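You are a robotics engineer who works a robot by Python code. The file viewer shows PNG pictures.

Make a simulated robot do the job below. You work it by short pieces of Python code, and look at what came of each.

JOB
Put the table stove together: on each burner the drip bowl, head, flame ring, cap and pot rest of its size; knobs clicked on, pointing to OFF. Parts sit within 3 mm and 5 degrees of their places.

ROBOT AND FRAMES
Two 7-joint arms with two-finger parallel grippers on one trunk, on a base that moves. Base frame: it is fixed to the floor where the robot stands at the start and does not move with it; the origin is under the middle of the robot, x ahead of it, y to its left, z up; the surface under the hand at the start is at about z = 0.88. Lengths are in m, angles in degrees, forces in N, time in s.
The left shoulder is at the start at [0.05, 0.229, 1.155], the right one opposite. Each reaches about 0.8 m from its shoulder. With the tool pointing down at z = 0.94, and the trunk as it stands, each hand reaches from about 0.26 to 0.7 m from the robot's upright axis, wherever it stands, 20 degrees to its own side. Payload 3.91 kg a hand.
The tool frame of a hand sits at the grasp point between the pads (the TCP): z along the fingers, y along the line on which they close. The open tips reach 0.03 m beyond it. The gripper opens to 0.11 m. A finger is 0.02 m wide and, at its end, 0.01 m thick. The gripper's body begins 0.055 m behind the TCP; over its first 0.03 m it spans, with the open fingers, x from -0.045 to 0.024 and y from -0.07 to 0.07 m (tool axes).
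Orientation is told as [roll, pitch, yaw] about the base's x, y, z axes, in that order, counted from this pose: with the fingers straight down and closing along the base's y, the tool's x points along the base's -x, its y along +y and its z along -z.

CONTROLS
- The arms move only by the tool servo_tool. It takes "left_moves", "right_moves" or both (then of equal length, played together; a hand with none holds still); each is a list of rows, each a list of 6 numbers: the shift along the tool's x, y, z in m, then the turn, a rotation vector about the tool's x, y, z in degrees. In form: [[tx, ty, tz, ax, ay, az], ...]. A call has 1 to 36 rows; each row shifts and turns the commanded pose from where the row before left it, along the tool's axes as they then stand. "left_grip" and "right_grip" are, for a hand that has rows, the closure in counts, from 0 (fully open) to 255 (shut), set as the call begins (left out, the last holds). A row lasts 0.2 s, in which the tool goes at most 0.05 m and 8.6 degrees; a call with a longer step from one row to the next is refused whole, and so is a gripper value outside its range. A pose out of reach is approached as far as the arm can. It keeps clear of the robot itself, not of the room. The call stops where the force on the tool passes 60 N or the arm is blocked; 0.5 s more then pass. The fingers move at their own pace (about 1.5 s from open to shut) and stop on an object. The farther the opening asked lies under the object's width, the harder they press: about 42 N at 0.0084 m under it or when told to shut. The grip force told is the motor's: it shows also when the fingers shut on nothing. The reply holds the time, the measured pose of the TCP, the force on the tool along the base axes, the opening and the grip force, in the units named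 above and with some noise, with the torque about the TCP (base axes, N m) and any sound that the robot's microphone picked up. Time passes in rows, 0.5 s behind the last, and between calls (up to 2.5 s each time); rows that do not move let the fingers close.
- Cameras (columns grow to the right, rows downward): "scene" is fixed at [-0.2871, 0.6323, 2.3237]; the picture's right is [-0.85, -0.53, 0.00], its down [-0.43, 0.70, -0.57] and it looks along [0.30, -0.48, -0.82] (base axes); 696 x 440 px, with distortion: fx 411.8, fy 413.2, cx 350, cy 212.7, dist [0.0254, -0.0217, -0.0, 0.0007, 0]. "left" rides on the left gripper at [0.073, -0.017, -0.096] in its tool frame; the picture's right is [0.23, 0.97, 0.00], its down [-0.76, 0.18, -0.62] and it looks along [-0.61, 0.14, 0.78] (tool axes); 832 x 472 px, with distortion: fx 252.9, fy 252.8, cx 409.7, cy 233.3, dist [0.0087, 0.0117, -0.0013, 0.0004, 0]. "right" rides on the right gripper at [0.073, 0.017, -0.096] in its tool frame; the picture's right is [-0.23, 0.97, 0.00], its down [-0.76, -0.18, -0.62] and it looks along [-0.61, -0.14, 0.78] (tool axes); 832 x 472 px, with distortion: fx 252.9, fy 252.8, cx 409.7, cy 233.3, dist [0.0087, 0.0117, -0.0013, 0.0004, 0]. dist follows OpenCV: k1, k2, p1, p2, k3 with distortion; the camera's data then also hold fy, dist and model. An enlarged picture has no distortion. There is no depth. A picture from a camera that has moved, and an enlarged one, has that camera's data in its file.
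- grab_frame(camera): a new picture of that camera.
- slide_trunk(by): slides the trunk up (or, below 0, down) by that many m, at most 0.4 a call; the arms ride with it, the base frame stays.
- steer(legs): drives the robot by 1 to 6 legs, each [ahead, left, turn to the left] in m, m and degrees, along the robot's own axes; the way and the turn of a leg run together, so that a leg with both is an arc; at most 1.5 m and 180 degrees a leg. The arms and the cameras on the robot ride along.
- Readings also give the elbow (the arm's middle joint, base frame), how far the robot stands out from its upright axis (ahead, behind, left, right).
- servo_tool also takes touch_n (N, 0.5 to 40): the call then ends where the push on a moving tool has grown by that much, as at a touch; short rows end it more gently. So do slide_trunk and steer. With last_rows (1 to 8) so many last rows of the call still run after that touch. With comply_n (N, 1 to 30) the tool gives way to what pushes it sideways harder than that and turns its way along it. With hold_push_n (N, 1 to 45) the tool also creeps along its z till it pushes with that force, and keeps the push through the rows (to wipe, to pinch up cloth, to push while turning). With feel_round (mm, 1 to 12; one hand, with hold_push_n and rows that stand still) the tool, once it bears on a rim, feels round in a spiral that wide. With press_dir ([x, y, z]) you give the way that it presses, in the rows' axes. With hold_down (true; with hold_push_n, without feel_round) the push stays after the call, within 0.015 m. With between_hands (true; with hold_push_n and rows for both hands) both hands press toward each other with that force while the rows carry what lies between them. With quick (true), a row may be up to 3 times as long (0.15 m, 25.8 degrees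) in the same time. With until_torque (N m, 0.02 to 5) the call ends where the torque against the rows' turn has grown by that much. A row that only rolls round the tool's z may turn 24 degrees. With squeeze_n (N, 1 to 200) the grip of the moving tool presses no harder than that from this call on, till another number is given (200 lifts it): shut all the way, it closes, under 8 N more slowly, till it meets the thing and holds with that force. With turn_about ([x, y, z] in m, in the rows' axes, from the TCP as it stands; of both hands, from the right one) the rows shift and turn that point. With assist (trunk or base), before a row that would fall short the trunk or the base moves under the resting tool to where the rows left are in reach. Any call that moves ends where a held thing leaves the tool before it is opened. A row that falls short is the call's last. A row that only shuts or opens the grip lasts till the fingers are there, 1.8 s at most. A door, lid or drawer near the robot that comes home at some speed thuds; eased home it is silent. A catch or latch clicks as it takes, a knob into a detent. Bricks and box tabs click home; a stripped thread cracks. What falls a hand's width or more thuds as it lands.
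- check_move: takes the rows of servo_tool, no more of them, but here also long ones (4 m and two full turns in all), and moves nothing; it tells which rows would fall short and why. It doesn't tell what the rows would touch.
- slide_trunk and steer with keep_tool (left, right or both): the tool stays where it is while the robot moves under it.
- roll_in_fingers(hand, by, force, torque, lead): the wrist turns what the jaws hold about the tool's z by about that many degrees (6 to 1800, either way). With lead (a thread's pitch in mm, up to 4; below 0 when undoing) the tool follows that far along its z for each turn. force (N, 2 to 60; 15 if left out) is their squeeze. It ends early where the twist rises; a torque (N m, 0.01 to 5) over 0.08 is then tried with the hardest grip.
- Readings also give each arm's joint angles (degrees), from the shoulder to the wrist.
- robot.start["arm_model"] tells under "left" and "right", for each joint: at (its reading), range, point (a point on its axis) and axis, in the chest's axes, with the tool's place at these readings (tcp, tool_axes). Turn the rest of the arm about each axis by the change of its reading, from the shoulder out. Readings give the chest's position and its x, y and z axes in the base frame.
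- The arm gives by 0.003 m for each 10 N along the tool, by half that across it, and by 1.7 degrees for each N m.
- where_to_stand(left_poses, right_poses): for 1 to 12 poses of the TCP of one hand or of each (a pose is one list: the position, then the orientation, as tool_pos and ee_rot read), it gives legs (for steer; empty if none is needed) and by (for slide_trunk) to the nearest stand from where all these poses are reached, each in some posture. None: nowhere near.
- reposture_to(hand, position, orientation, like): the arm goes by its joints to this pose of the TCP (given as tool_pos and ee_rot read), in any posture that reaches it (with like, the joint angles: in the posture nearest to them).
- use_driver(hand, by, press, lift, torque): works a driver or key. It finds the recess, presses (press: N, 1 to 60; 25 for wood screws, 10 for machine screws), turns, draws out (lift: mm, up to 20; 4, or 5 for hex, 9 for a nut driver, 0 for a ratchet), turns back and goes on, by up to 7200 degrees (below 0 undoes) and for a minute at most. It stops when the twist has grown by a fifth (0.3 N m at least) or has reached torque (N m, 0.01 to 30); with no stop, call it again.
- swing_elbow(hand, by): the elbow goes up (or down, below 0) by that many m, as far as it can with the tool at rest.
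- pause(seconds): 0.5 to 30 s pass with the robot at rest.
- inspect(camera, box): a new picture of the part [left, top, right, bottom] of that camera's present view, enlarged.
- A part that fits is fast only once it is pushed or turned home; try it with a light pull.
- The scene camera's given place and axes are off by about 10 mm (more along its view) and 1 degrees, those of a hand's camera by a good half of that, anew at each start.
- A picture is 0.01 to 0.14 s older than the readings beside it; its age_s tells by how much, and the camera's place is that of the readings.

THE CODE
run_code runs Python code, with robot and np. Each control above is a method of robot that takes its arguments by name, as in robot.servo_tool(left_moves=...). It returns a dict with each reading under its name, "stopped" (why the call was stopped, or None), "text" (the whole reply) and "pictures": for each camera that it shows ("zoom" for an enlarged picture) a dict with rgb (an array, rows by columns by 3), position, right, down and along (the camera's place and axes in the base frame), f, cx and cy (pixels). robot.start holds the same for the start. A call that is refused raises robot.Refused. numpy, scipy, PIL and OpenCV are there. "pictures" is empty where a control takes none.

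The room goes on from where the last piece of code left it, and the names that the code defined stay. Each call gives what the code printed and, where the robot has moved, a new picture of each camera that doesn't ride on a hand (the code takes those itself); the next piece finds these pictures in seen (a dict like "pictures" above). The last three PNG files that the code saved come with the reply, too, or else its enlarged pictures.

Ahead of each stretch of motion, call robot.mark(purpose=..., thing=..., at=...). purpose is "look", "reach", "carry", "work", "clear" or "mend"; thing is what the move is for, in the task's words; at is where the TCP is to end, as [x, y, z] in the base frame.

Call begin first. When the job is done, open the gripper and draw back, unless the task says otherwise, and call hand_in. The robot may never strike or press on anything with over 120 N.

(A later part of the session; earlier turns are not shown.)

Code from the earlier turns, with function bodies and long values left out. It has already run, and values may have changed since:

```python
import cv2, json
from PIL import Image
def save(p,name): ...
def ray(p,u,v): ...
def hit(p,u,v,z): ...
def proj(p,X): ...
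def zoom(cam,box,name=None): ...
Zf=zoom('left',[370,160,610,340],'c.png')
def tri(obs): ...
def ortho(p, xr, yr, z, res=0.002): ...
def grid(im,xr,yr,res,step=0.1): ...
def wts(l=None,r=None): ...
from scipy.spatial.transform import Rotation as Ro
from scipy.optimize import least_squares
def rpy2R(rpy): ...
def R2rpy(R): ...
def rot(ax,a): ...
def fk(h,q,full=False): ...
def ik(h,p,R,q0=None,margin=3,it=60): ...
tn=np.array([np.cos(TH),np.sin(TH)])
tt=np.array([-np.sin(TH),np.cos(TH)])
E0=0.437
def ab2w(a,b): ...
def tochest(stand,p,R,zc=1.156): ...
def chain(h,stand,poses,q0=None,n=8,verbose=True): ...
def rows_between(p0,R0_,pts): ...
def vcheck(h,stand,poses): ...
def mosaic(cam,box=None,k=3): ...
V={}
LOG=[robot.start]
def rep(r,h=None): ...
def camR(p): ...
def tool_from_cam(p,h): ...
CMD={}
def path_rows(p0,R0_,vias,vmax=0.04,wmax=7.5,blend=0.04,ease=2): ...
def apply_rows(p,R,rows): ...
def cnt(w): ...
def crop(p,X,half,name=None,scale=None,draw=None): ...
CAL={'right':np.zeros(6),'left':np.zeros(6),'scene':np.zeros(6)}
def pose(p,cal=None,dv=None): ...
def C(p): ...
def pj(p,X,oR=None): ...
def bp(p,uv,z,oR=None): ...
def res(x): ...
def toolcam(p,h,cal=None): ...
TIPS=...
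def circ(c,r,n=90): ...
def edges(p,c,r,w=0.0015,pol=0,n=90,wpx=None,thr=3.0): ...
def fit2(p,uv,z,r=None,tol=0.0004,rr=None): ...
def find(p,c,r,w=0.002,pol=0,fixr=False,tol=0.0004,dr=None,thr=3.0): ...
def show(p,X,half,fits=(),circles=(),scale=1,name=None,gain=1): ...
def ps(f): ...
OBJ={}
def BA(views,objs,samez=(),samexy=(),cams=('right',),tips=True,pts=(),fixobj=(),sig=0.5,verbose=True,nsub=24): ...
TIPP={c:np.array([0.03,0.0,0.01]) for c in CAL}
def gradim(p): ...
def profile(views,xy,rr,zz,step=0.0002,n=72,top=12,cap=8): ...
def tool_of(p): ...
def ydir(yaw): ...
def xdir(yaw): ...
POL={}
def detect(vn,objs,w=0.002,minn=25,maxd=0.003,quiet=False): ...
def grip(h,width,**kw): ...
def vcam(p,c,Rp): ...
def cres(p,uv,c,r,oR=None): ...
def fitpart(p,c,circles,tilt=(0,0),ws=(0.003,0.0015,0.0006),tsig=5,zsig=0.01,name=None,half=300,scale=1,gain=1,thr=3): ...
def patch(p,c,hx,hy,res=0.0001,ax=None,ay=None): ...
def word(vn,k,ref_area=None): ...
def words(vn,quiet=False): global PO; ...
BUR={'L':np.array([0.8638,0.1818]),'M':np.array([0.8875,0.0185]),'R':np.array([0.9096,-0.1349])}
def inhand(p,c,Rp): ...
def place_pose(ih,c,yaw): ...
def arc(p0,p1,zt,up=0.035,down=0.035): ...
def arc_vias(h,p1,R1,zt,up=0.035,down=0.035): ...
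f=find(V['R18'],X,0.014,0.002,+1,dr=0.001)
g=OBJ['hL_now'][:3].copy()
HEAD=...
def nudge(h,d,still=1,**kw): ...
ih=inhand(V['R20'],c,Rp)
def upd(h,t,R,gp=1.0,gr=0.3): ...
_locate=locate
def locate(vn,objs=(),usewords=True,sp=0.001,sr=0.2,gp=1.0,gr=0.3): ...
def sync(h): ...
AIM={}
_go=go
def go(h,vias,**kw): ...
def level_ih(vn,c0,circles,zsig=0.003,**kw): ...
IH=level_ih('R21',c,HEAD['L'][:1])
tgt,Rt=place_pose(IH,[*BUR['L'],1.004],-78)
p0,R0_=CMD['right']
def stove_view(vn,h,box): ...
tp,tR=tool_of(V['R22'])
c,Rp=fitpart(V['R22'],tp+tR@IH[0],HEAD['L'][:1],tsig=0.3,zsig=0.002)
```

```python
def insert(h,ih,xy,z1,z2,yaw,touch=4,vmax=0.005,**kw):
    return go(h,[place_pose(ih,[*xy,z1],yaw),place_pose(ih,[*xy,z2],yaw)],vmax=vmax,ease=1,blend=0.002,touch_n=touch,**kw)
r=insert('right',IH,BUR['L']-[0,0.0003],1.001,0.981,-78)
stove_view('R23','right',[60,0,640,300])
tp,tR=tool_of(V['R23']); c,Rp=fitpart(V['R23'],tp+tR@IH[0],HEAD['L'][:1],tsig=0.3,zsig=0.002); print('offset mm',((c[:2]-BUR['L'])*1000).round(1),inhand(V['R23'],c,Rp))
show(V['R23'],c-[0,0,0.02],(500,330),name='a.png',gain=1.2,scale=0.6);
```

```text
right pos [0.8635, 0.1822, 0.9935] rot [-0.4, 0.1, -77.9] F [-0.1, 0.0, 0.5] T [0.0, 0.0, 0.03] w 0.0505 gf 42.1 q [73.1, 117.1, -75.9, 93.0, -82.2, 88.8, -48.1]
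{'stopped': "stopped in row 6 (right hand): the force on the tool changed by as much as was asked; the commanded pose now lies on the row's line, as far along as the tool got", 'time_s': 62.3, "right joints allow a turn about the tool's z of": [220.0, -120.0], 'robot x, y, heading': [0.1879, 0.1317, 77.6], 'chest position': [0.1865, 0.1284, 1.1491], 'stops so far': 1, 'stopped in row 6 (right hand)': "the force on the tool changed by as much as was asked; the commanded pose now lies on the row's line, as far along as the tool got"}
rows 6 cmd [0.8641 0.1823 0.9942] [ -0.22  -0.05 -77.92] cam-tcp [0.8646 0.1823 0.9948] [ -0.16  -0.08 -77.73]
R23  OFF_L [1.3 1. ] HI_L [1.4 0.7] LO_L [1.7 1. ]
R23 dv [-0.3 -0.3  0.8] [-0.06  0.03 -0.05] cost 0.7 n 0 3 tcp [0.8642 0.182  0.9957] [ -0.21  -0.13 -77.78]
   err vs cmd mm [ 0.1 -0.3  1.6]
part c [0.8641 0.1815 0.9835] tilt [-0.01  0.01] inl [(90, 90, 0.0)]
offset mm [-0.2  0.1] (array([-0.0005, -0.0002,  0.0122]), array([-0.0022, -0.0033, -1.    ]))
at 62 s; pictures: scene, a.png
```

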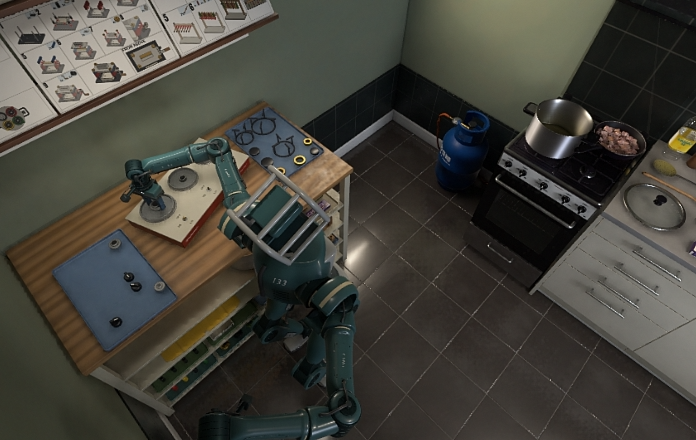

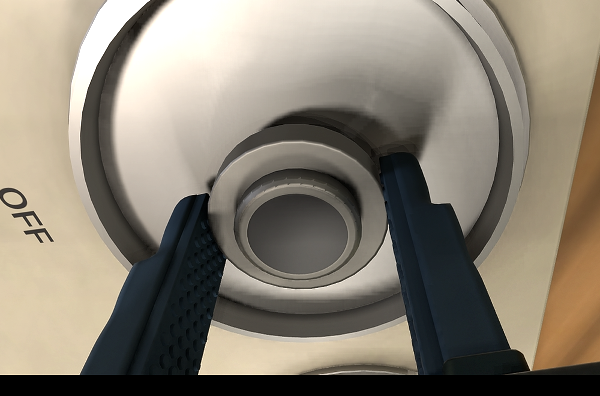

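```python
robot.mark(purpose='clear',thing='large burner head',at=(CMD['right'][0]+[0,0,0.035]).tolist())
r=grip('right',0.063)
g=OBJ['hM_top'][:3].copy(); g[2]=0.927
robot.mark(purpose='reach',thing='medium burner head',at=g.tolist())
p0=CMD['right'][0]
r=go('right',[(p0+[0,0,0.035],[0,0,-78]),(p0+[0.01,0.04,0.045],[0,0,-76]),(g+[-0.012,-0.05,0.10],[0,0,-68]),(g+[0,0,0.06],[0,0,-65]),(g+[0,0,0.022],[0,0,-65])],vmax=0.03,blend=0.015,ease=3)
V['R24']=mosaic('right',[290,100,560,255],3)
c,Rp=fitpart(V['R24'],OBJ['hM_top'][:3],HEAD['M'][:1],tsig=0.02,zsig=0.002,name='a.png',half=(330,220),scale=0.7); print(inhand(V['R24'],c,Rp))
```

```text
right pos [0.8634, 0.1822, 0.9935] rot [-0.4, 0.1, -77.9] F [-0.7, -0.2, -0.5] T [0.03, 0.02, 0.0] w 0.0631 gf 0.2 q [73.1, 117.1, -75.9, 93.0, -82.2, 88.8, -48.1]
{'stopped': None, 'time_s': 62.8, "right joints allow a turn about the tool's z of": [220.0, -120.0], 'robot x, y, heading': [0.188, 0.1317, 77.6], 'chest position': [0.1866, 0.1283, 1.1491], 'stops so far': 1}
right pos [0.9162, 0.3797, 0.9465] rot [-0.3, 0.2, -65.3] F [0.5, -0.3, 0.1] T [-0.03, 0.01, 0.02] w 0.0631 gf 0.2 q [63.9, 76.5, -55.9, 56.5, -99.5, 94.0, -59.3]
{'stopped': None, 'time_s': 65.8, "right joints allow a turn about the tool's z of": [230.0, -110.0], 'robot x, y, heading': [0.188, 0.1317, 77.6], 'chest position': [0.1866, 0.1284, 1.1491], 'stops so far': 1}
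rows 13 cmd [0.9142 0.3801 0.949 ] [  0.   0. -65.] cam-tcp [0.9152 0.3793 0.9478] [ -0.12   0.07 -65.34]
part c [0.9142 0.3801 0.9151] tilt [0. 0.] inl [(90, 90, 0.0)]
(array([ 0.0011, -0.0005,  0.0326]), array([ 0.0012, -0.0021, -1.    ]))
at 66 s; pictures: scene, a.png
```

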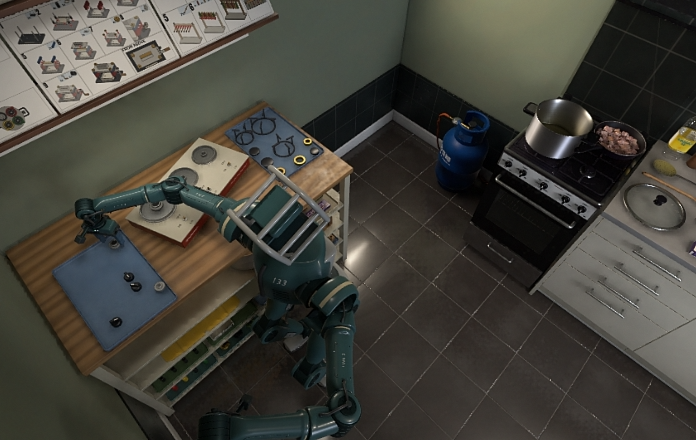

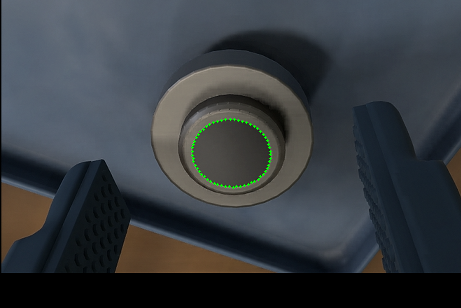

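```python
def to_part(h,vn,c,ztool,vmax=0.012,**kw):
    """go so that the part's point c lies at (0,0,ztool) of the tool; relative to what picture vn shows"""
    upd(h,*tool_of(V[vn])); p,R=CMD[h]; return go(h,[(np.array(c)+[0,0,ztool],R)],vmax=vmax,ease=1,**kw)
def closeup(vn,h,box=[290,120,560,275]):
    V[vn]=mosaic(h,box,3); return tool_of(V[vn])
r=to_part('right','R24',c,0.012)
tp,tR=closeup('R25','right'); ih=level_ih('R25',c,HEAD['M'][:1]); print(ih)
assert abs(ih[0][1])<0.0018 and abs(ih[0][0])<0.003
r=grip('right',0.025)
tp,tR=closeup('R26','right'); IH=level_ih('R26',tp+tR@(ih[0]*[1,0,1]),HEAD['M'][:1]); print(IH)
assert r['right_gripper_force']>20 and r['right_width']>0.04
upd('right',tp,tR,gp=0.7)
tgt,Rt=place_pose(IH,[*BUR['M'],1.004],-72)
robot.mark(purpose='carry',thing='medium burner head',at=(tgt-[0,0,0.02]).tolist())
p0,R0_=CMD['right']
r=go('right',[(p0+[0,0,0.05],R0_),(p0+[-0.005,-0.06,0.12],Rt),(tgt+[0.004,0.06,0.035],Rt),(tgt+[0,0,0.022],Rt),(tgt,Rt)],vmax=0.035,blend=0.02,ease=3)
stove_view('R27','right',[60,0,640,300])
tp,tR=tool_of(V['R27']); c,Rp=fitpart(V['R27'],tp+tR@IH[0],HEAD['M'][:1],tsig=0.3,zsig=0.002); print('offset mm',((c[:2]-BUR['M'])*1000).round(1),inhand(V['R27'],c,Rp))
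print('rim',ps(find(V['R27'],np.r_[BUR['M'],0.9668],0.055,0.002,0,dr=0.0006)))
show(V['R27'],c-[0,0,0.02],(500,330),circles=[([*BUR['M'],0.9674],0.0138)],name='a.png',gain=1.2,scale=0.8);
```

```text
right pos [0.9153, 0.3814, 0.9268] rot [-0.2, 0.2, -65.4] F [0.4, -0.7, 1.3] T [0.03, -0.02, 0.0] w 0.0631 gf 0.0 q [61.1, 76.3, -56.6, 56.5, -98.2, 90.8, -59.0]
{'stopped': None, 'time_s': 66.7, "right joints allow a turn about the tool's z of": [230.0, -110.0], 'robot x, y, heading': [0.188, 0.1317, 77.6], 'chest position': [0.1866, 0.1284, 1.1491], 'stops so far': 1}
rows 3 cmd [0.9142 0.3801 0.9271] [ -0.04   0.02 -65.1 ] cam-tcp [0.9152 0.3802 0.9265] [ -0.09   0.08 -65.34]
part c [0.9154 0.3798 0.9148] tilt [0. 0.] inl [(90, 90, -0.0)]
(array([-0.0005,  0.0001,  0.0117]), array([ 0.0014, -0.0016, -1.    ]))
right pos [0.914, 0.3814, 0.9272] rot [-0.2, 0.2, -65.4] F [-0.5, 0.2, 0.2] T [0.02, 0.0, 0.02] w 0.0434 gf 42.6 q [61.2, 76.3, -56.5, 56.5, -98.3, 91.0, -59.0]
{'stopped': None, 'time_s': 67.5, "right joints allow a turn about the tool's z of": [230.0, -110.0], 'robot x, y, heading': [0.188, 0.1317, 77.6], 'chest position': [0.1866, 0.1284, 1.1491], 'stops so far': 1}
part c [0.9141 0.38   0.9156] tilt [0. 0.] inl [(90, 90, -0.0)]
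(array([-0.0004, -0.0001,  0.0123]), array([ 0.0026, -0.0018, -1.    ]))
right pos [0.8874, 0.0182, 1.0145] rot [-0.3, 0.2, -72.0] F [-0.5, 0.1, -0.5] T [0.01, 0.0, -0.03] w 0.0434 gf 41.7 q [79.6, 132.2, -79.8, 83.4, -83.2, 93.4, -78.5]
{'stopped': None, 'time_s': 71.4, "right joints allow a turn about the tool's z of": [250.0, -90.0], 'robot x, y, heading': [0.188, 0.1317, 77.6], 'chest position': [0.187, 0.1287, 1.1487], 'stops so far': 1}
rows 17 cmd [0.8867 0.0192 1.0163] [ -0.1    0.15 -72.  ] cam-tcp [0.8874 0.0179 1.0161] [ -0.28   0.06 -71.98]
R27  OFF_M [ 0.9 -1.1] HI_M [ 0.6 -1. ] LO_M [ 0.5 -1.1]
R27 dv [-1.2  0.5 -0.6] [ 0.05  0.01 -0.01] cost 1.6 n 0 3 tcp [0.8861 0.0185 1.0154] [ -0.28   0.11 -71.99]
   err vs cmd mm [-0.6 -0.6 -0.9]
part c [0.8861 0.0181 1.0031] tilt [0.01 0.08] inl [(90, 90, -0.02)]
offset mm [-0.6 -0.6] (array([-0.0004, -0.0002,  0.0123]), array([ 0.0014, -0.0035, -1.    ]))
rim c [0.8867 0.0188 0.9668] r 0.0548 n 74 rms 0.06
at 71 s; pictures: scene, a.png
```

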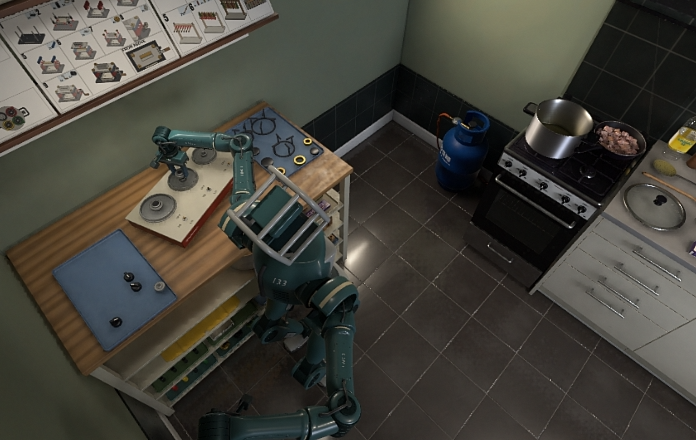

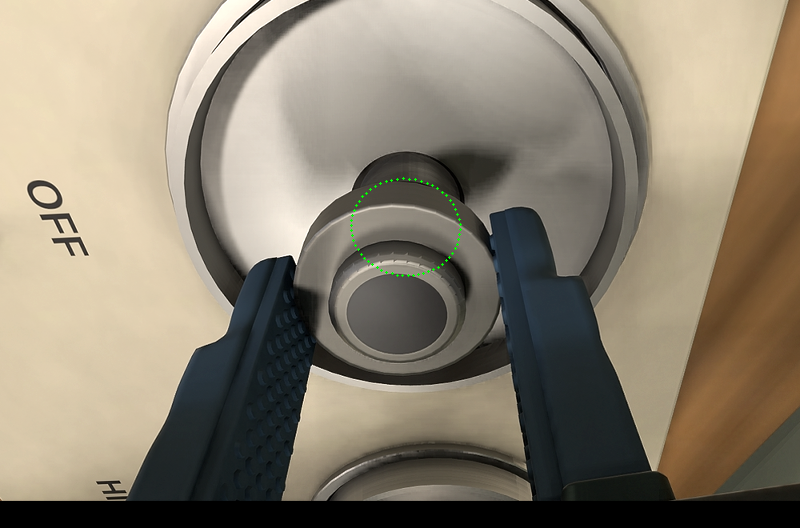

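```python
r=insert('right',IH,BUR['M']+[0.0002,-0.0002],1.001,0.981,-72)
stove_view('R28','right',[60,0,640,300])
tp,tR=tool_of(V['R28']); c,Rp=fitpart(V['R28'],tp+tR@IH[0],HEAD['M'][:1],tsig=0.3,zsig=0.002); print('offset mm',((c[:2]-BUR['M'])*1000).round(1),inhand(V['R28'],c,Rp))
show(V['R28'],c-[0,0,0.02],(500,330),name='b.png',gain=1.2,scale=0.5);
assert c[2]<0.9852
robot.mark(purpose='clear',thing='medium burner head',at=(CMD['right'][0]+[0,0,0.035]).tolist())
r=grip('right',0.055)
g=OBJ['hS_top'][:3].copy(); g[2]=0.927
robot.mark(purpose='reach',thing='small burner head',at=g.tolist())
p0=CMD['right'][0]
r=go('right',[(p0+[0,0,0.035],[0,0,-72]),(p0+[-0.03,0.05,0.045],[0,0,-73]),(g+[0.035,-0.06,0.10],[0,0,-79]),(g+[0,0,0.06],[0,0,-80]),(g+[0,0,0.022],[0,0,-80])],vmax=0.04,blend=0.02,ease=3)
V['R29']=mosaic('right',[290,100,560,255],3)
c,Rp=fitpart(V['R29'],OBJ['hS_top'][:3],HEAD['S'][:1],tsig=0.02,zsig=0.002,name='a.png',half=(330,220),scale=0.7); print(inhand(V['R29'],c,Rp))
```

```text
right pos [0.8876, 0.0179, 0.9953] rot [-0.3, 0.1, -72.0] F [-0.1, -2.8, 2.8] T [-0.05, -0.03, 0.02] w 0.0434 gf 42.1 q [80.6, 131.8, -83.5, 83.6, -83.7, 90.5, -78.4]
{'stopped': None, 'time_s': 73.0, "right joints allow a turn about the tool's z of": [250.0, -90.0], 'robot x, y, heading': [0.188, 0.1317, 77.6], 'chest position': [0.1867, 0.1285, 1.1487], 'stops so far': 1}
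rows 6 cmd [0.8869 0.019  0.9933] [ -0.1    0.15 -72.  ] cam-tcp [0.8874 0.0191 0.9954] [ -0.25  -0.11 -72.09]
R28  OFF_M [-0.3 -0.1] HI_M [-0.5 -0.1] LO_M [-0.4 -0. ]
R28 dv [ 0.1  0.  -0.3] [-0.02 -0.01  0.04] cost 0.2 n 0 3 tcp [0.8875 0.0191 0.9951] [ -0.25  -0.14 -72.05]
   err vs cmd mm [0.5 0.2 1.8]
part c [0.8874 0.0187 0.9829] tilt [-0.04  0.06] inl [(90, 90, -0.01)]
offset mm [ 0.7 -0. ] (array([-0.0004, -0.0001,  0.0122]), array([-0.0021, -0.0032, -1.    ]))
right pos [0.8881, 0.0197, 0.9946] rot [-0.4, 0.2, -72.1] F [0.2, -0.5, 0.1] T [-0.01, 0.01, 0.01] w 0.0544 gf 0.0 q [80.7, 131.7, -83.6, 83.5, -83.5, 90.5, -78.5]
{'stopped': None, 'time_s': 73.7, "right joints allow a turn about the tool's z of": [250.0, -90.0], 'robot x, y, heading': [0.188, 0.1318, 77.6], 'chest position': [0.1867, 0.1287, 1.1487], 'stops so far': 1}
right pos [0.6316, 0.4168, 0.9494] rot [0.0, 0.0, -79.7] F [0.4, 0.3, -0.7] T [-0.01, 0.03, 0.04] w 0.0544 gf 0.1 q [62.8, 78.7, -63.0, 115.7, -94.4, 92.4, 13.0]
{'stopped': None, 'time_s': 77.5, "right joints allow a turn about the tool's z of": [150.0, -180.0], 'robot x, y, heading': [0.188, 0.1317, 77.6], 'chest position': [0.1863, 0.128, 1.1555], 'stops so far': 1}
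rows 17 cmd [0.6305 0.4168 0.949 ] [  0.   0. -80.] cam-tcp [0.6302 0.4168 0.9505] [ -0.05   0.04 -79.95]
part c [0.6305 0.4166 0.9155] tilt [-0.  0.] inl [(90, 90, -0.01)]
(array([-0.0003,  0.0002,  0.035 ]), array([ 0.0006, -0.0008, -1.    ]))
at 77 s; pictures: scene, b.png, a.png
```

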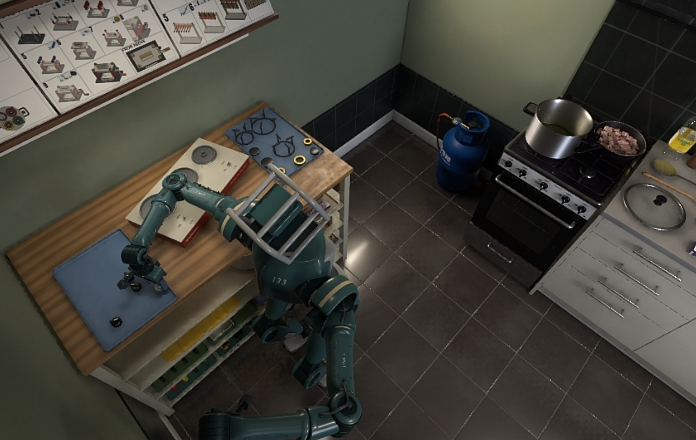

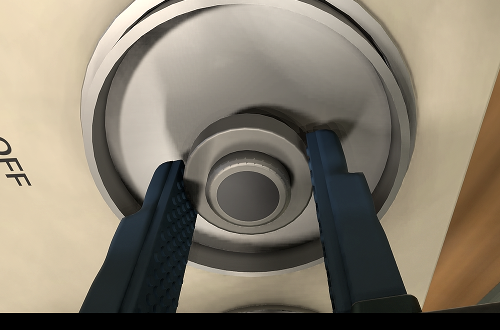

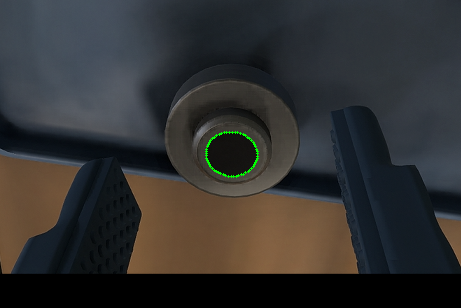

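```python
r=to_part('right','R29',c,0.012)
tp,tR=closeup('R30','right'); ih=level_ih('R30',c,HEAD['S'][:1]); print(ih)
assert abs(ih[0][1])<0.0018 and abs(ih[0][0])<0.003
r=grip('right',0.018)
tp,tR=closeup('R31','right'); IH=level_ih('R31',tp+tR@(ih[0]*[1,0,1]),HEAD['S'][:1]); print(IH)
assert r['right_gripper_force']>20 and r['right_width']>0.033
upd('right',tp,tR,gp=0.7)
tgt,Rt=place_pose(IH,[*BUR['R'],1.004],-80)
robot.mark(purpose='carry',thing='small burner head',at=(tgt-[0,0,0.02]).tolist())
p0,R0_=CMD['right']
r=go('right',[(p0+[0,0,0.05],R0_),(p0+[0.035,-0.07,0.115],Rt),(tgt+[-0.035,0.06,0.035],Rt),(tgt+[0,0,0.022],Rt),(tgt,Rt)],vmax=0.04,blend=0.02,ease=3)
stove_view('R32','right',[60,0,640,300])
tp,tR=tool_of(V['R32']); c,Rp=fitpart(V['R32'],tp+tR@IH[0],HEAD['S'][:1],tsig=0.3,zsig=0.001); print('offset mm',((c[:2]-BUR['R'])*1000).round(1),inhand(V['R32'],c,Rp))
print('rim',ps(find(V['R32'],np.r_[BUR['R'],0.9668],0.047,0.002,0,dr=0.0006)))
show(V['R32'],c-[0,0,0.02],(500,330),circles=[([*BUR['R'],0.9674],0.0123)],name='a.png',gain=1.2,scale=0.8);
```

```text
right pos [0.6307, 0.419, 0.9265] rot [0.0, 0.0, -79.7] F [0.3, -0.5, 0.8] T [-0.01, 0.02, 0.01] w 0.0544 gf 0.0 q [60.2, 78.4, -64.5, 115.1, -96.6, 89.0, 12.6]
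{'stopped': None, 'time_s': 78.4, "right joints allow a turn about the tool's z of": [160.0, -180.0], 'robot x, y, heading': [0.188, 0.1317, 77.6], 'chest position': [0.1863, 0.128, 1.1555], 'stops so far': 1}
rows 3 cmd [0.6305 0.4166 0.9275] [ -0.01   0.01 -79.99] cam-tcp [0.6312 0.4174 0.9267] [ -0.06   0.04 -79.71]
part c [0.6306 0.4167 0.9151] tilt [0. 0.] inl [(90, 90, 0.01)]
(array([-0.0005, -0.0007,  0.0116]), array([ 0.0008, -0.0011, -1.    ]))
right pos [0.6313, 0.4189, 0.9261] rot [-0.1, 0.0, -79.7] F [0.8, -0.4, -0.3] T [0.01, 0.06, 0.0] w 0.0362 gf 41.4 q [60.3, 78.2, -64.5, 115.0, -96.7, 89.1, 12.7]
{'stopped': None, 'time_s': 79.2, "right joints allow a turn about the tool's z of": [160.0, -180.0], 'robot x, y, heading': [0.188, 0.1317, 77.6], 'chest position': [0.1864, 0.128, 1.1555], 'stops so far': 1}
part c [0.6306 0.4169 0.9149] tilt [0. 0.] inl [(90, 90, 0.0)]
(array([-0.0015, -0.0002,  0.0114]), array([ 0.0003, -0.0015, -1.    ]))
right pos [0.9098, -0.1341, 1.0135] rot [0.0, 0.0, -79.7] F [0.7, 0.9, -0.9] T [-0.02, 0.03, -0.02] w 0.0362 gf 41.9 q [82.2, 133.6, -83.2, 56.3, -86.1, 94.0, -99.6]
{'stopped': None, 'time_s': 83.9, "right joints allow a turn about the tool's z of": [270.0, -70.0], 'robot x, y, heading': [0.1879, 0.1317, 77.6], 'chest position': [0.1873, 0.1273, 1.1535], 'stops so far': 1}
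rows 21 cmd [ 0.9089 -0.1331  1.0154] [ -0.09   0.02 -80.  ] cam-tcp [ 0.9095 -0.1348  1.0137] [ -0.08   0.07 -79.78]
R32  OFF_R [ 0.3 -0.4] HI_R [ 0.3 -0.3] LO_R [ 0.5 -0.4]
R32 dv [-0.1  0.2 -0.1] [ 0.01  0.06 -0.09] cost 0.4 n 0 3 tcp [ 0.9092 -0.1346  1.0136] [ -0.14   0.09 -79.87]
   err vs cmd mm [ 0.3 -1.5 -1.7]
part c [ 0.9092 -0.1361  1.0023] tilt [0.02 0.02] inl [(90, 90, 0.01)]
offset mm [ 0.3 -1.5] (array([-0.0015, -0.0002,  0.0114]), array([ 0.0011, -0.0021, -1.    ]))
rim c [ 0.9102 -0.1343  0.9668] r 0.0469 n 65 rms 0.08
at 84 s; pictures: scene, a.png
```

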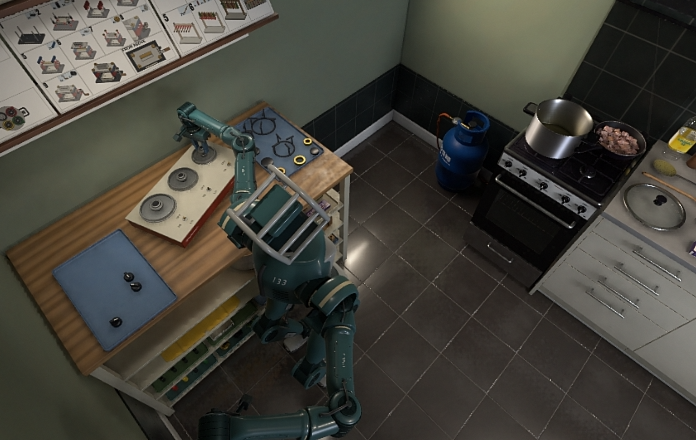

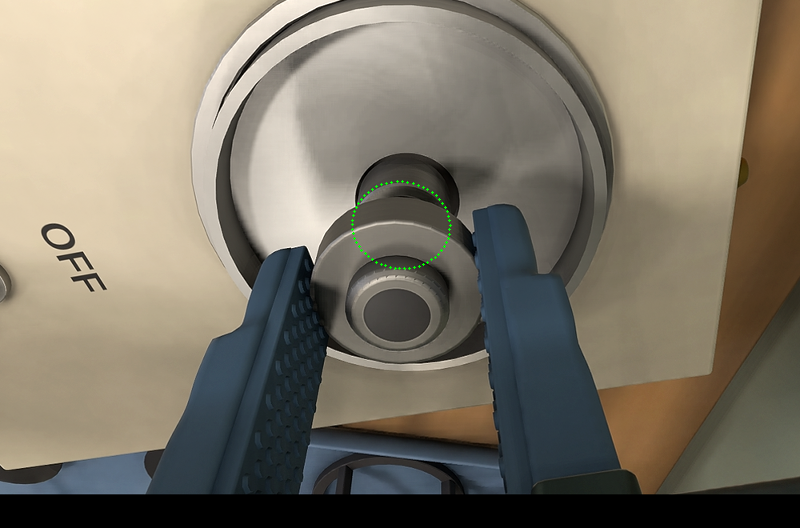

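```python
r=insert('right',IH,BUR['R']+[0.0001,0.0],1.0005,0.981,-80)
stove_view('R33','right',[60,0,640,300])
tp,tR=tool_of(V['R33']); c,Rp=fitpart(V['R33'],tp+tR@IH[0],HEAD['S'][:1],tsig=0.3,zsig=0.001); print('offset mm',((c[:2]-BUR['R'])*1000).round(1),inhand(V['R33'],c,Rp))
show(V['R33'],c-[0,0,0.02],(500,330),name='b.png',gain=1.2,scale=0.5);
```

```text
right pos [0.9092, -0.1316, 1.0085] rot [0.0, 0.0, -79.7] F [-0.6, 0.2, 1.1] T [-0.02, 0.02, 0.01] w 0.0362 gf 41.9 q [82.7, 133.8, -84.2, 57.2, -86.0, 93.3, -99.0]
{'stopped': "stopped in row 4 (right hand): the force on the tool changed by as much as was asked; the commanded pose now lies on the row's line, as far along as the tool got", 'time_s': 85.1, "right joints allow a turn about the tool's z of": [270.0, -70.0], 'robot x, y, heading': [0.1879, 0.1317, 77.6], 'chest position': [0.1872, 0.1274, 1.1534], 'stops so far': 1, 'stopped in row 4 (right hand)': "the force on the tool changed by as much as was asked; the commanded pose now lies on the row's line, as far along as the tool got"}
rows 6 cmd [ 0.9091 -0.1318  1.008 ] [ -0.06   0.   -79.95] cam-tcp [ 0.909  -0.132   1.0075] [ -0.01  -0.03 -79.84]
R33  OFF_R [ 0.6 -0. ] HI_R [ 0.9 -0.1] LO_R [ 1. -0.]
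R33 dv [0.1 0.3 0.5] [ 0.03  0.08 -0.05] cost 0.5 n 0 3 tcp [ 0.9089 -0.1317  1.008 ] [ -0.09   0.01 -79.88]
   err vs cmd mm [-0.2  0.1  0. ]
part c [ 0.909  -0.1332  0.9967] tilt [0.01 0.01] inl [(90, 90, 0.01)]
offset mm [0.1 1.3] (array([-0.0015, -0.0002,  0.0114]), array([-0.0001, -0.0013, -1.    ]))
at 85 s; pictures: scene, b.png
```

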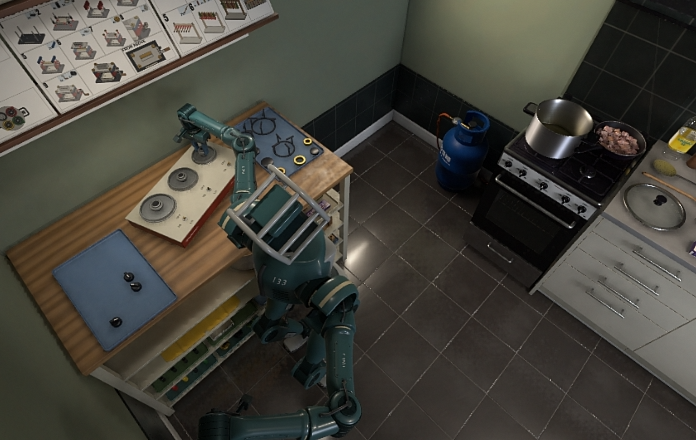

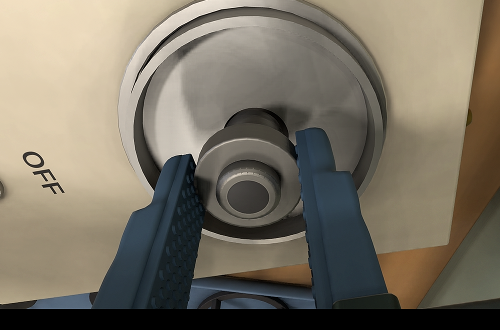

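```python
p0,Rn=CMD['right']; d=np.array([0,-0.001,0])
rows=rows_between(p0,Rn,[(p0+d+[0,0,0.0003],Rn),(p0+d+[0,0,0.0003],Rn)]+[(p0+d-[0,0,z],Rn) for z in (0.002,0.006,0.010,0.0135,0.016)])
r=robot.servo_tool(right_moves=rows,touch_n=5); rep(r,'right'); AIM['right']=Rn; sync('right')
stove_view('R34','right',[60,0,640,300])
tp,tR=tool_of(V['R34']); c,Rp=fitpart(V['R34'],tp+tR@IH[0],HEAD['S'][:1],tsig=0.3,zsig=0.001); print('offset mm',((c[:2]-BUR['R'])*1000).round(1),inhand(V['R34'],c,Rp))
show(V['R34'],c-[0,0,0.02],(500,330),name='b.png',gain=1.2,scale=0.5);
```

```text
right pos [0.909, -0.1337, 0.9933] rot [0.0, 0.0, -79.7] F [0.3, 0.1, 2.5] T [0.0, -0.01, 0.0] w 0.0362 gf 42.2 q [84.3, 133.8, -86.5, 57.3, -86.3, 91.7, -99.2]
{'stopped': None, 'time_s': 86.8, "right joints allow a turn about the tool's z of": [270.0, -70.0], 'robot x, y, heading': [0.188, 0.1317, 77.6], 'chest position': [0.1872, 0.1274, 1.1535], 'stops so far': 1}
R34  OFF_R [ 0.1 -0.4] HI_R [ 0.2 -0.2] LO_R [ 0.  -0.4]
R34 dv [-0.3 -0.  -0.3] [ 0.04  0.02 -0.  ] cost 0.3 n 0 3 tcp [ 0.909  -0.1336  0.9941] [ -0.06   0.01 -79.81]
   err vs cmd mm [-0.2  0.1  0.3]
part c [ 0.9091 -0.1351  0.9828] tilt [0.02 0.01] inl [(90, 90, 0.0)]
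offset mm [ 0.2 -0.5] (array([-0.0015, -0.0002,  0.0113]), array([-0.0001, -0.001 , -1.    ]))
at 87 s; pictures: scene, b.png
```

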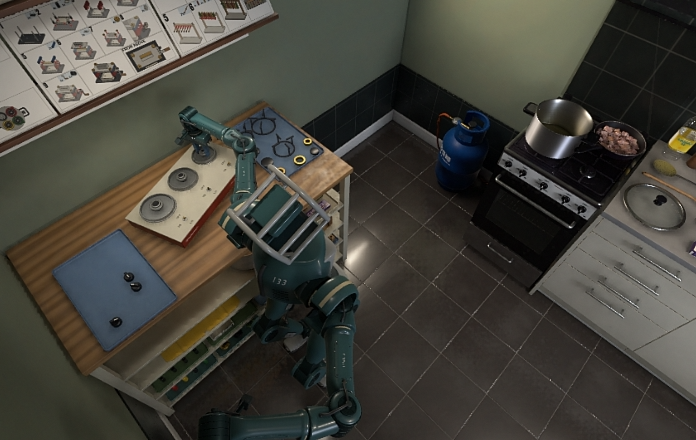

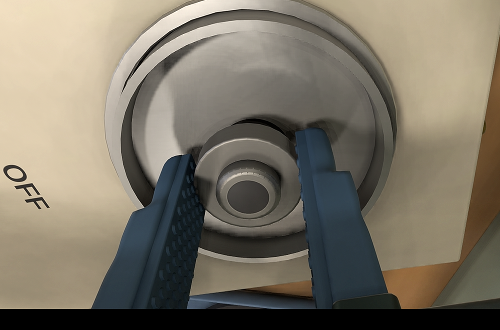

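```python
robot.mark(purpose='clear',thing='small burner head',at=[0.80,-0.10,1.16])
r=grip('right',0.05)
p0=CMD['right'][0]
r=go('right',[(p0+[0,0,0.04],[0,0,-80]),([0.80,-0.10,1.16],[0,0,-80])],vmax=0.04,blend=0.025,ease=2)
V['R35']=mosaic('right',[60,0,700,340],3); words('R35'); locate('R35')
save(dict(rgb=cv2.resize(V['R35']['rgb'],None,fx=0.65,fy=0.65,interpolation=cv2.INTER_AREA)),'a.png')
```

```text
right pos [0.9095, -0.1333, 0.9938] rot [-0.1, 0.0, -80.3] F [-0.6, -0.1, -0.5] T [0.0, -0.02, 0.0] w 0.0504 gf 0.0 q [84.3, 133.9, -86.6, 57.3, -86.3, 91.6, -98.6]
{'stopped': None, 'time_s': 87.4, "right joints allow a turn about the tool's z of": [270.0, -70.0], 'robot x, y, heading': [0.188, 0.1317, 77.6], 'chest position': [0.1873, 0.1273, 1.1535], 'stops so far': 1}
right pos [0.7991, -0.099, 1.1567] rot [0.0, 0.0, -80.3] F [0.1, 0.1, -0.1] T [-0.02, -0.01, 0.0] w 0.0504 gf 0.0 q [-12.4, 146.6, -124.2, 83.5, 29.5, 76.8, -152.0]
{'stopped': None, 'time_s': 91.1, "right joints allow a turn about the tool's z of": [350.0, -20.0], 'robot x, y, heading': [0.1879, 0.1318, 77.6], 'chest position': [0.1874, 0.1273, 1.1536], 'stops so far': 1}
rows 8 cmd [ 0.8  -0.1   1.16] [  0.   0. -80.] cam-tcp [ 0.7985 -0.0995  1.1583] [  0.12   0.08 -80.3 ]
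R35  OFF_R [-0.9  0.9] HI_R [-0.8  1. ] LO_R [-0.8  0.9]
R35 dv [ 0.4 -0.4  0.1] [-0.08 -0.08  0.05] cost 0.4 n 0 3 tcp [ 0.7991 -0.1     1.1585] [  0.18  -0.02 -80.26]
   err vs cmd mm [-0.9 -0.  -1.5]
at 91 s; pictures: scene, a.png
```

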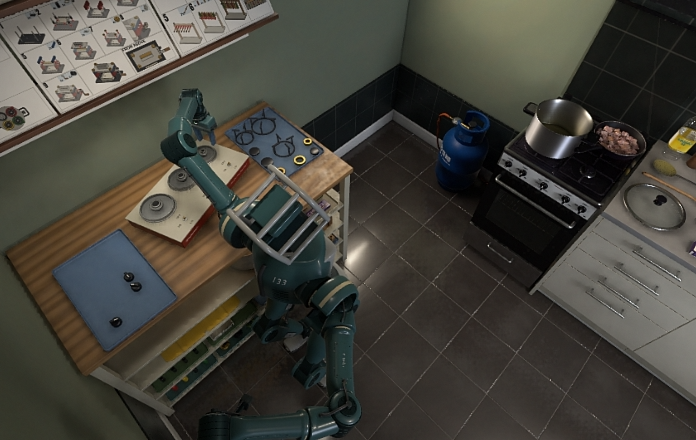

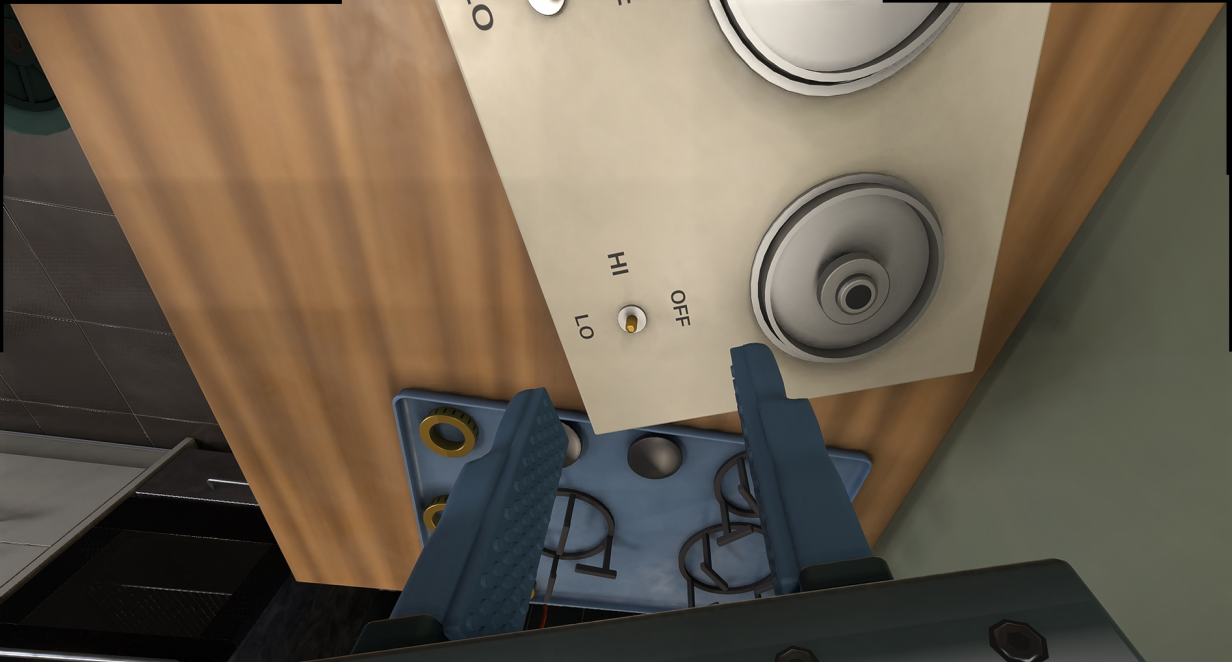

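```python
Zl1=zoom('left',[240,140,350,230],'a.png'); Zl2=zoom('left',[460,190,570,280],'b.png')
xr=(0.5,1.0);yr=(-0.6,-0.2)
Image.fromarray(np.hstack([grid(ortho(C(V[v]),xr,yr,0.892,0.0008),xr,yr,0.0008,0.05) for v in ('R0','R35')])).save('c.png')
```

```text
at 91 s; pictures: a.png, b.png, c.png
```

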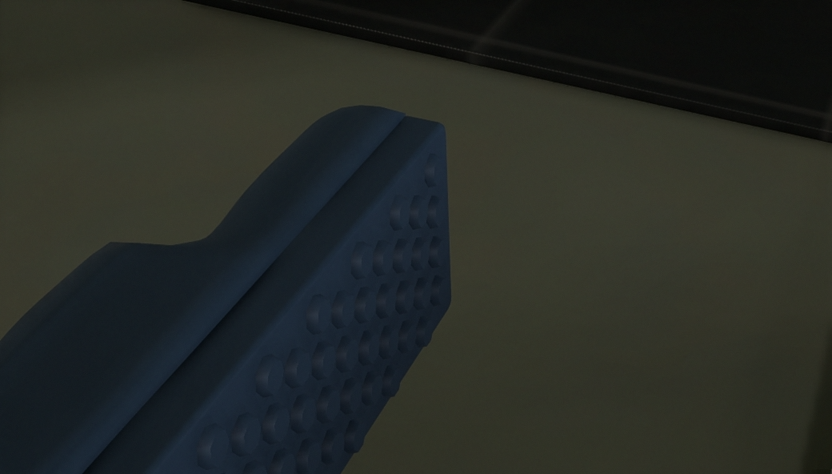

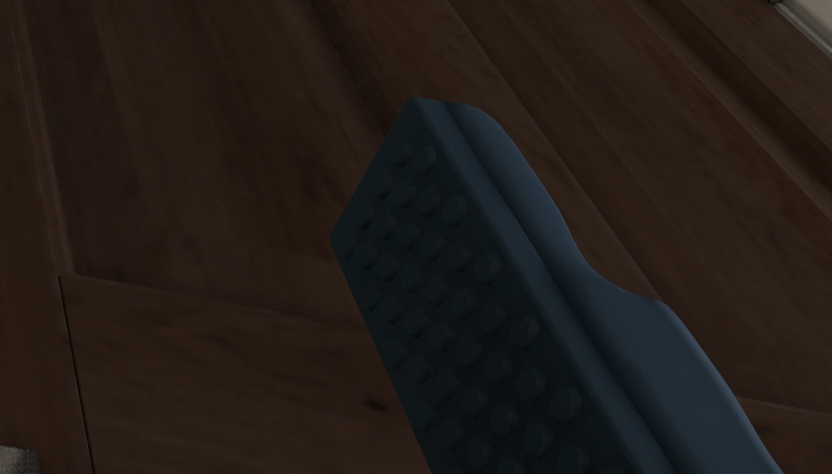

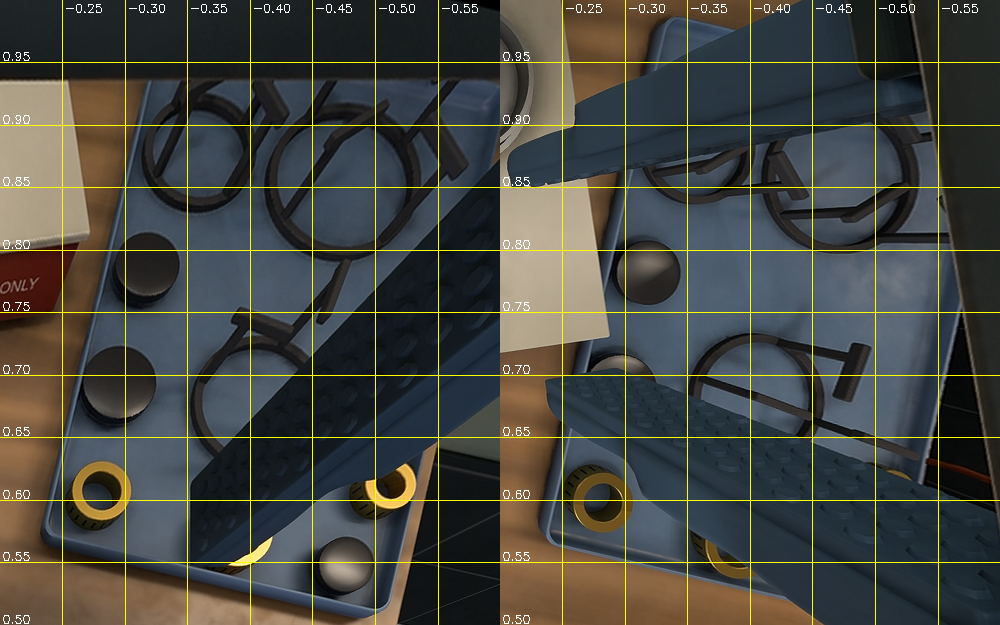

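```python
TIPS['left']=[(Zl1,(444,123),[0.01,-0.055,0.03]),(Zl1,(451,301),[-0.01,-0.055,0.03]),(Zl2,(415,95),[0.01,0.055,0.03]),(Zl2,(329,238),[-0.01,0.055,0.03])]
Zf['cam']='left'; V['Zf']=Zf
kn=[(OBJ['hS_top'][:3],(332,163)),(OBJ['hL_top'][:3],(224,362)),(OBJ['bM_hole'][:3],(417,320)),(OBJ['bL_hole'][:3],(287,408))]
def res(cal):
    e=[(pj(Zf,X,pose(Zf,cal))[0]-uv)/1.5 for X,uv in kn]
    e+=[(pj(p,[np.sign(X[0])*0.0099,X[1]+np.sign(X[1])*0.0007,0.0284],toolcam(p,'left',cal))[0]-uv)/2 for p,uv,X in TIPS['left']]
    return np.r_[np.concatenate(e),cal[:3]/0.005,cal[3:]/np.radians(0.6)]
s=least_squares(res,np.zeros(6),x_scale=0.001); print(s.x[:3]*1000,np.degrees(s.x[3:]),s.fun.round(1))
CAL['left']=s.x.copy(); TIPP['left']=TIPP['right'].copy()
words('L0'); detect('L0',['hS_top','hL_top','bM_hole','bL_hole'],w=0.003,minn=30,maxd=0.005)
RT=dict(ringM=(0.60,-0.277),ringL=(0.56,-0.385),ringS=(0.60,-0.50),capL=(0.688,-0.292),capM=(0.782,-0.315),capS=(0.545,-0.472),restM=(0.68,-0.405),restS=(0.877,-0.357),restL=(0.855,-0.473))
for k,v in RT.items(): print(k,'a %.3f b %.3f'%(np.array(v)@tn-E0,np.array(v)@tt))
for k,v in BUR.items(): print(k,'a %.3f b %.3f'%(v@tn-E0,v@tt))
for b_ in (0.05,0.09):
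    st2=[*ab2w(-0.29,b_),-102.4]; print(st2)
    chain('left',st2,[('mid',[0.5,-0.4,1.1],[0,0,-20]),('ringL',[*RT['ringL'],0.915],[0,0,20]),('bL',[*BUR['L'],1.0],[0,0,75]),('ringM',[*RT['ringM'],0.915],[0,0,50]),('bM',[*BUR['M'],1.0],[0,0,75]),('ringS',[*RT['ringS'],0.915],[0,0,50]),('bR',[*BUR['R'],1.0],[0,0,60]),('restL',[0.81,-0.44,0.95],[0,0,50]),('bL',[0.82,0.16,1.02],[0,0,110])])
```

```text
[-0.04   -1.3603  7.686 ] [ 0.3673 -0.0054  0.0441] [ 0.1 -0.8  0.5 -0.3 -0.4  0.   0.   0.4  0.5 -1.8 -0.   1.8 -0.7 -0.7  0.1  1.  -0.  -0.3  1.5  0.6 -0.   0.1]
L0  OFF_L [ 0.7 -0.1] HI_L [ 0.8 -0.3] LO_L [ 1.  -0.3] OFF_R [ 1.1 -0.7] HI_R [ 1.3 -0.7] LO_R [ 1.3 -0.9]
L0 hS_top d mm [0.9 0.1] dr -0.1 90
L0 hL_top d mm [0.9 0.1] dr -0.1 81
L0 bM_hole d mm [ 0.8 -0.1] dr -0.1 80
L0 bL_hole d mm [1.  0.1] dr -0.1 67
ringM a 0.208 b -0.142
ringL a 0.193 b -0.256
ringS a 0.256 b -0.359
capL a 0.298 b -0.137
capM a 0.394 b -0.140
capS a 0.197 b -0.344
restM a 0.314 b -0.250
restS a 0.496 b -0.160
restL a 0.500 b -0.278
L a 0.368 b 0.363
M a 0.425 b 0.209
R a 0.480 b 0.064
[np.float64(0.15430759127347587), np.float64(0.017267520823150105), -102.4]
mid       err 0.1/0.2 d 0.371 [ 130.   87. -105.  113.  -78.  112.  -70.] elbow z 1.17
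ringL     err 0.0/0.0 d 0.364 [ 117.  102. -122.  114.  -98.   87.  -44.] elbow z 1.12
bL        err 0.2/4.0 d 0.563 [  51.  142. -144.   53.   -9.   67. -129.] elbow z 1.29
ringM     err 0.0/5.5 d 0.309 [ 13. 132. -62. 127. -70.  35. -30.] elbow z 1.35
bM        err 0.1/0.2 d 0.530 [  37.  137. -121.   67.  -16.   60. -107.] elbow z 1.32
ringS     err 0.0/0.2 d 0.482 [-43. 140. -20.  83. -17.  43. -58.] elbow z 1.31
bR        err 0.1/0.1 d 0.545 [  23.  126. -100.   61.  -17.   64. -106.] elbow z 1.31
restL     err 0.0/0.1 d 0.570 [-34. 114. -21.  50. -33.  67. -77.] elbow z 1.24
bL        err 0.0/0.2 d 0.516 [  35.  144. -144.   72.    3.   59. -100.] elbow z 1.35
[np.float64(0.16289700436015842), np.float64(0.05633441195651682), -102.4]
mid       err 0.0/0.0 d 0.402 [115.  81. -92. 105. -80. 110. -72.] elbow z 1.18
ringL     err 0.0/0.0 d 0.393 [  99.   93. -108.  108.  -93.   81.  -43.] elbow z 1.15
bL        err 0.1/7.9 d 0.538 [ -52.   82. -144.   64.  102.  102. -161.] elbow z 1.13
ringM     err 0.0/8.6 d 0.329 [-16. 142. -48. 122. -32.  21. -56.] elbow z 1.38
bM        err 0.1/0.1 d 0.516 [  38.  139. -112.   73.  -26.   60.  -97.] elbow z 1.33
ringS     err 0.0/0.2 d 0.513 [-49. 134.  -5.  73. -31.  51. -48.] elbow z 1.28
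bR        err 0.1/0.2 d 0.542 [ 26. 125. -91.  63. -28.  65. -96.] elbow z 1.30
restL     err 0.1/0.1 d 0.589 [-53. 112.   6.  38. -41.  74. -75.] elbow z 1.21
bL        err 0.0/0.2 d 0.491 [  28.  144. -138.   81.    6.   55.  -98.] elbow z 1.36
at 91 s; pictures: none, as the robot has not moved
```

```python
robot.mark(purpose='clear',thing='small burner head',at=[0.66,0.20,1.14])
r=go('right',[([0.66,0.20,1.14],[0,0,-50])],vmax=0.045,ease=2)
print(r['right_elbow'],r['stands out'])
robot.mark(purpose='reach',thing='large flame ring',at=[0.56,-0.385,0.915])
r=robot.steer(legs=[[0.0,0.125,0.0],[0,0,-179.9]]); rep(r)
```

```text
CHECK: right hand would fall short: row 3, 4, 5, 6, 7, 8, 9, 10 (row 3: joint 2, 7 at its end (1 is at the shoulder); short by 0.009 m and 1.0 degrees; another posture of the arm reaches the last pose; with assist the robot looks for a place from which the rows are in reach)
Traceback (most recent call last):
  File "code60", line 3, in <module>
    r=go('right',[([0.66,0.20,1.14],[0,0,-50])],vmax=0.045,ease=2)
  File "code49", line 15, in go
    return _go(h,vias,**kw)
  File "code16", line 54, in go
    print('CHECK:',c['text']); raise RuntimeError('not in reach')
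                               ^^^^^^^^^^^^^^^^^^^^^^^^^^^^^^^^^^
RuntimeError: not in reach
at 91 s; pictures: scene
```

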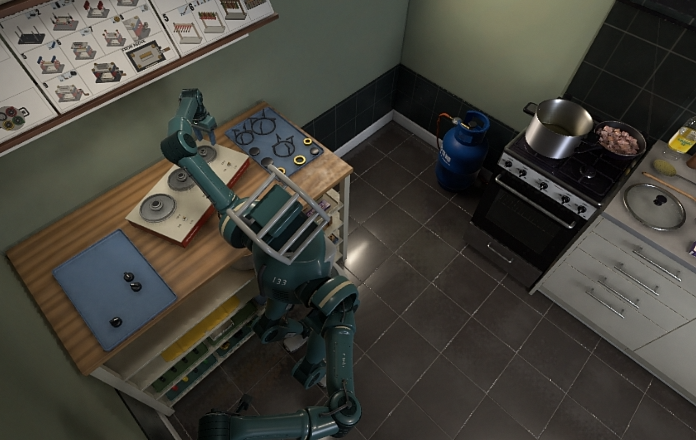

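```python
def chk(h,vias,**kw):
    rows,out=path_rows(*CMD[h],vias,**kw); return robot.check_move(**{h+'_moves':rows})['text']
for v in ([([0.78,0.18,1.10],[0,0,-70])],[([0.72,0.25,1.10],[0,0,-80])],[([0.80,0.15,1.10],[0,0,-80]),([0.68,0.36,1.12],[0,0,-50])],[([0.75,0.10,1.12],[0,0,-90])]):
    print(v,chk('right',v))
print(LOG[-1]['right_elbow'],LOG[-1]['stands out'])
```

```text
[([0.78, 0.18, 1.1], [0, 0, -70])] right hand would fall short: row 6, 7, 8, 9, 10 (row 6: joint 1, 2 at its end (1 is at the shoulder); short by 0.028 m and 1.0 degrees; another posture of the arm reaches the last pose; with assist the robot looks for a place from which the rows are in reach)
[([0.72, 0.25, 1.1], [0, 0, -80])] right hand would fall short: row 6, 7, 8, 9, 10, 11, 12 (row 6: joint 1, 2 at its end (1 is at the shoulder); short by 0.038 m and 0.0 degrees; another posture of the arm reaches the last pose; with assist the robot looks for a place from which the rows are in reach)
[([0.8, 0.15, 1.1], [0, 0, -80]), ([0.68, 0.36, 1.12], [0, 0, -50])] right hand would fall short: row 6, 7, 8, 9, 10, 11, 12, 13, 14, 15 (row 6: joint 1, 2 at its end (1 is at the shoulder); short by 0.034 m and 0.0 degrees; another posture of the arm reaches the last pose; with assist the robot looks for a place from which the rows are in reach)
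[([0.75, 0.1, 1.12], [0, 0, -90])] right hand would fall short: row 6, 7, 8 (row 6: joint 1, 2 at its end (1 is at the shoulder); short by 0.032 m and 1.0 degrees; another posture of the arm reaches the last pose; with assist the robot looks for a place from which the rows are in reach)
[0.611, 0.1315, 1.4014] [0.525, 0.295, 0.515, 0.708]
at 91 s; pictures: scene
```

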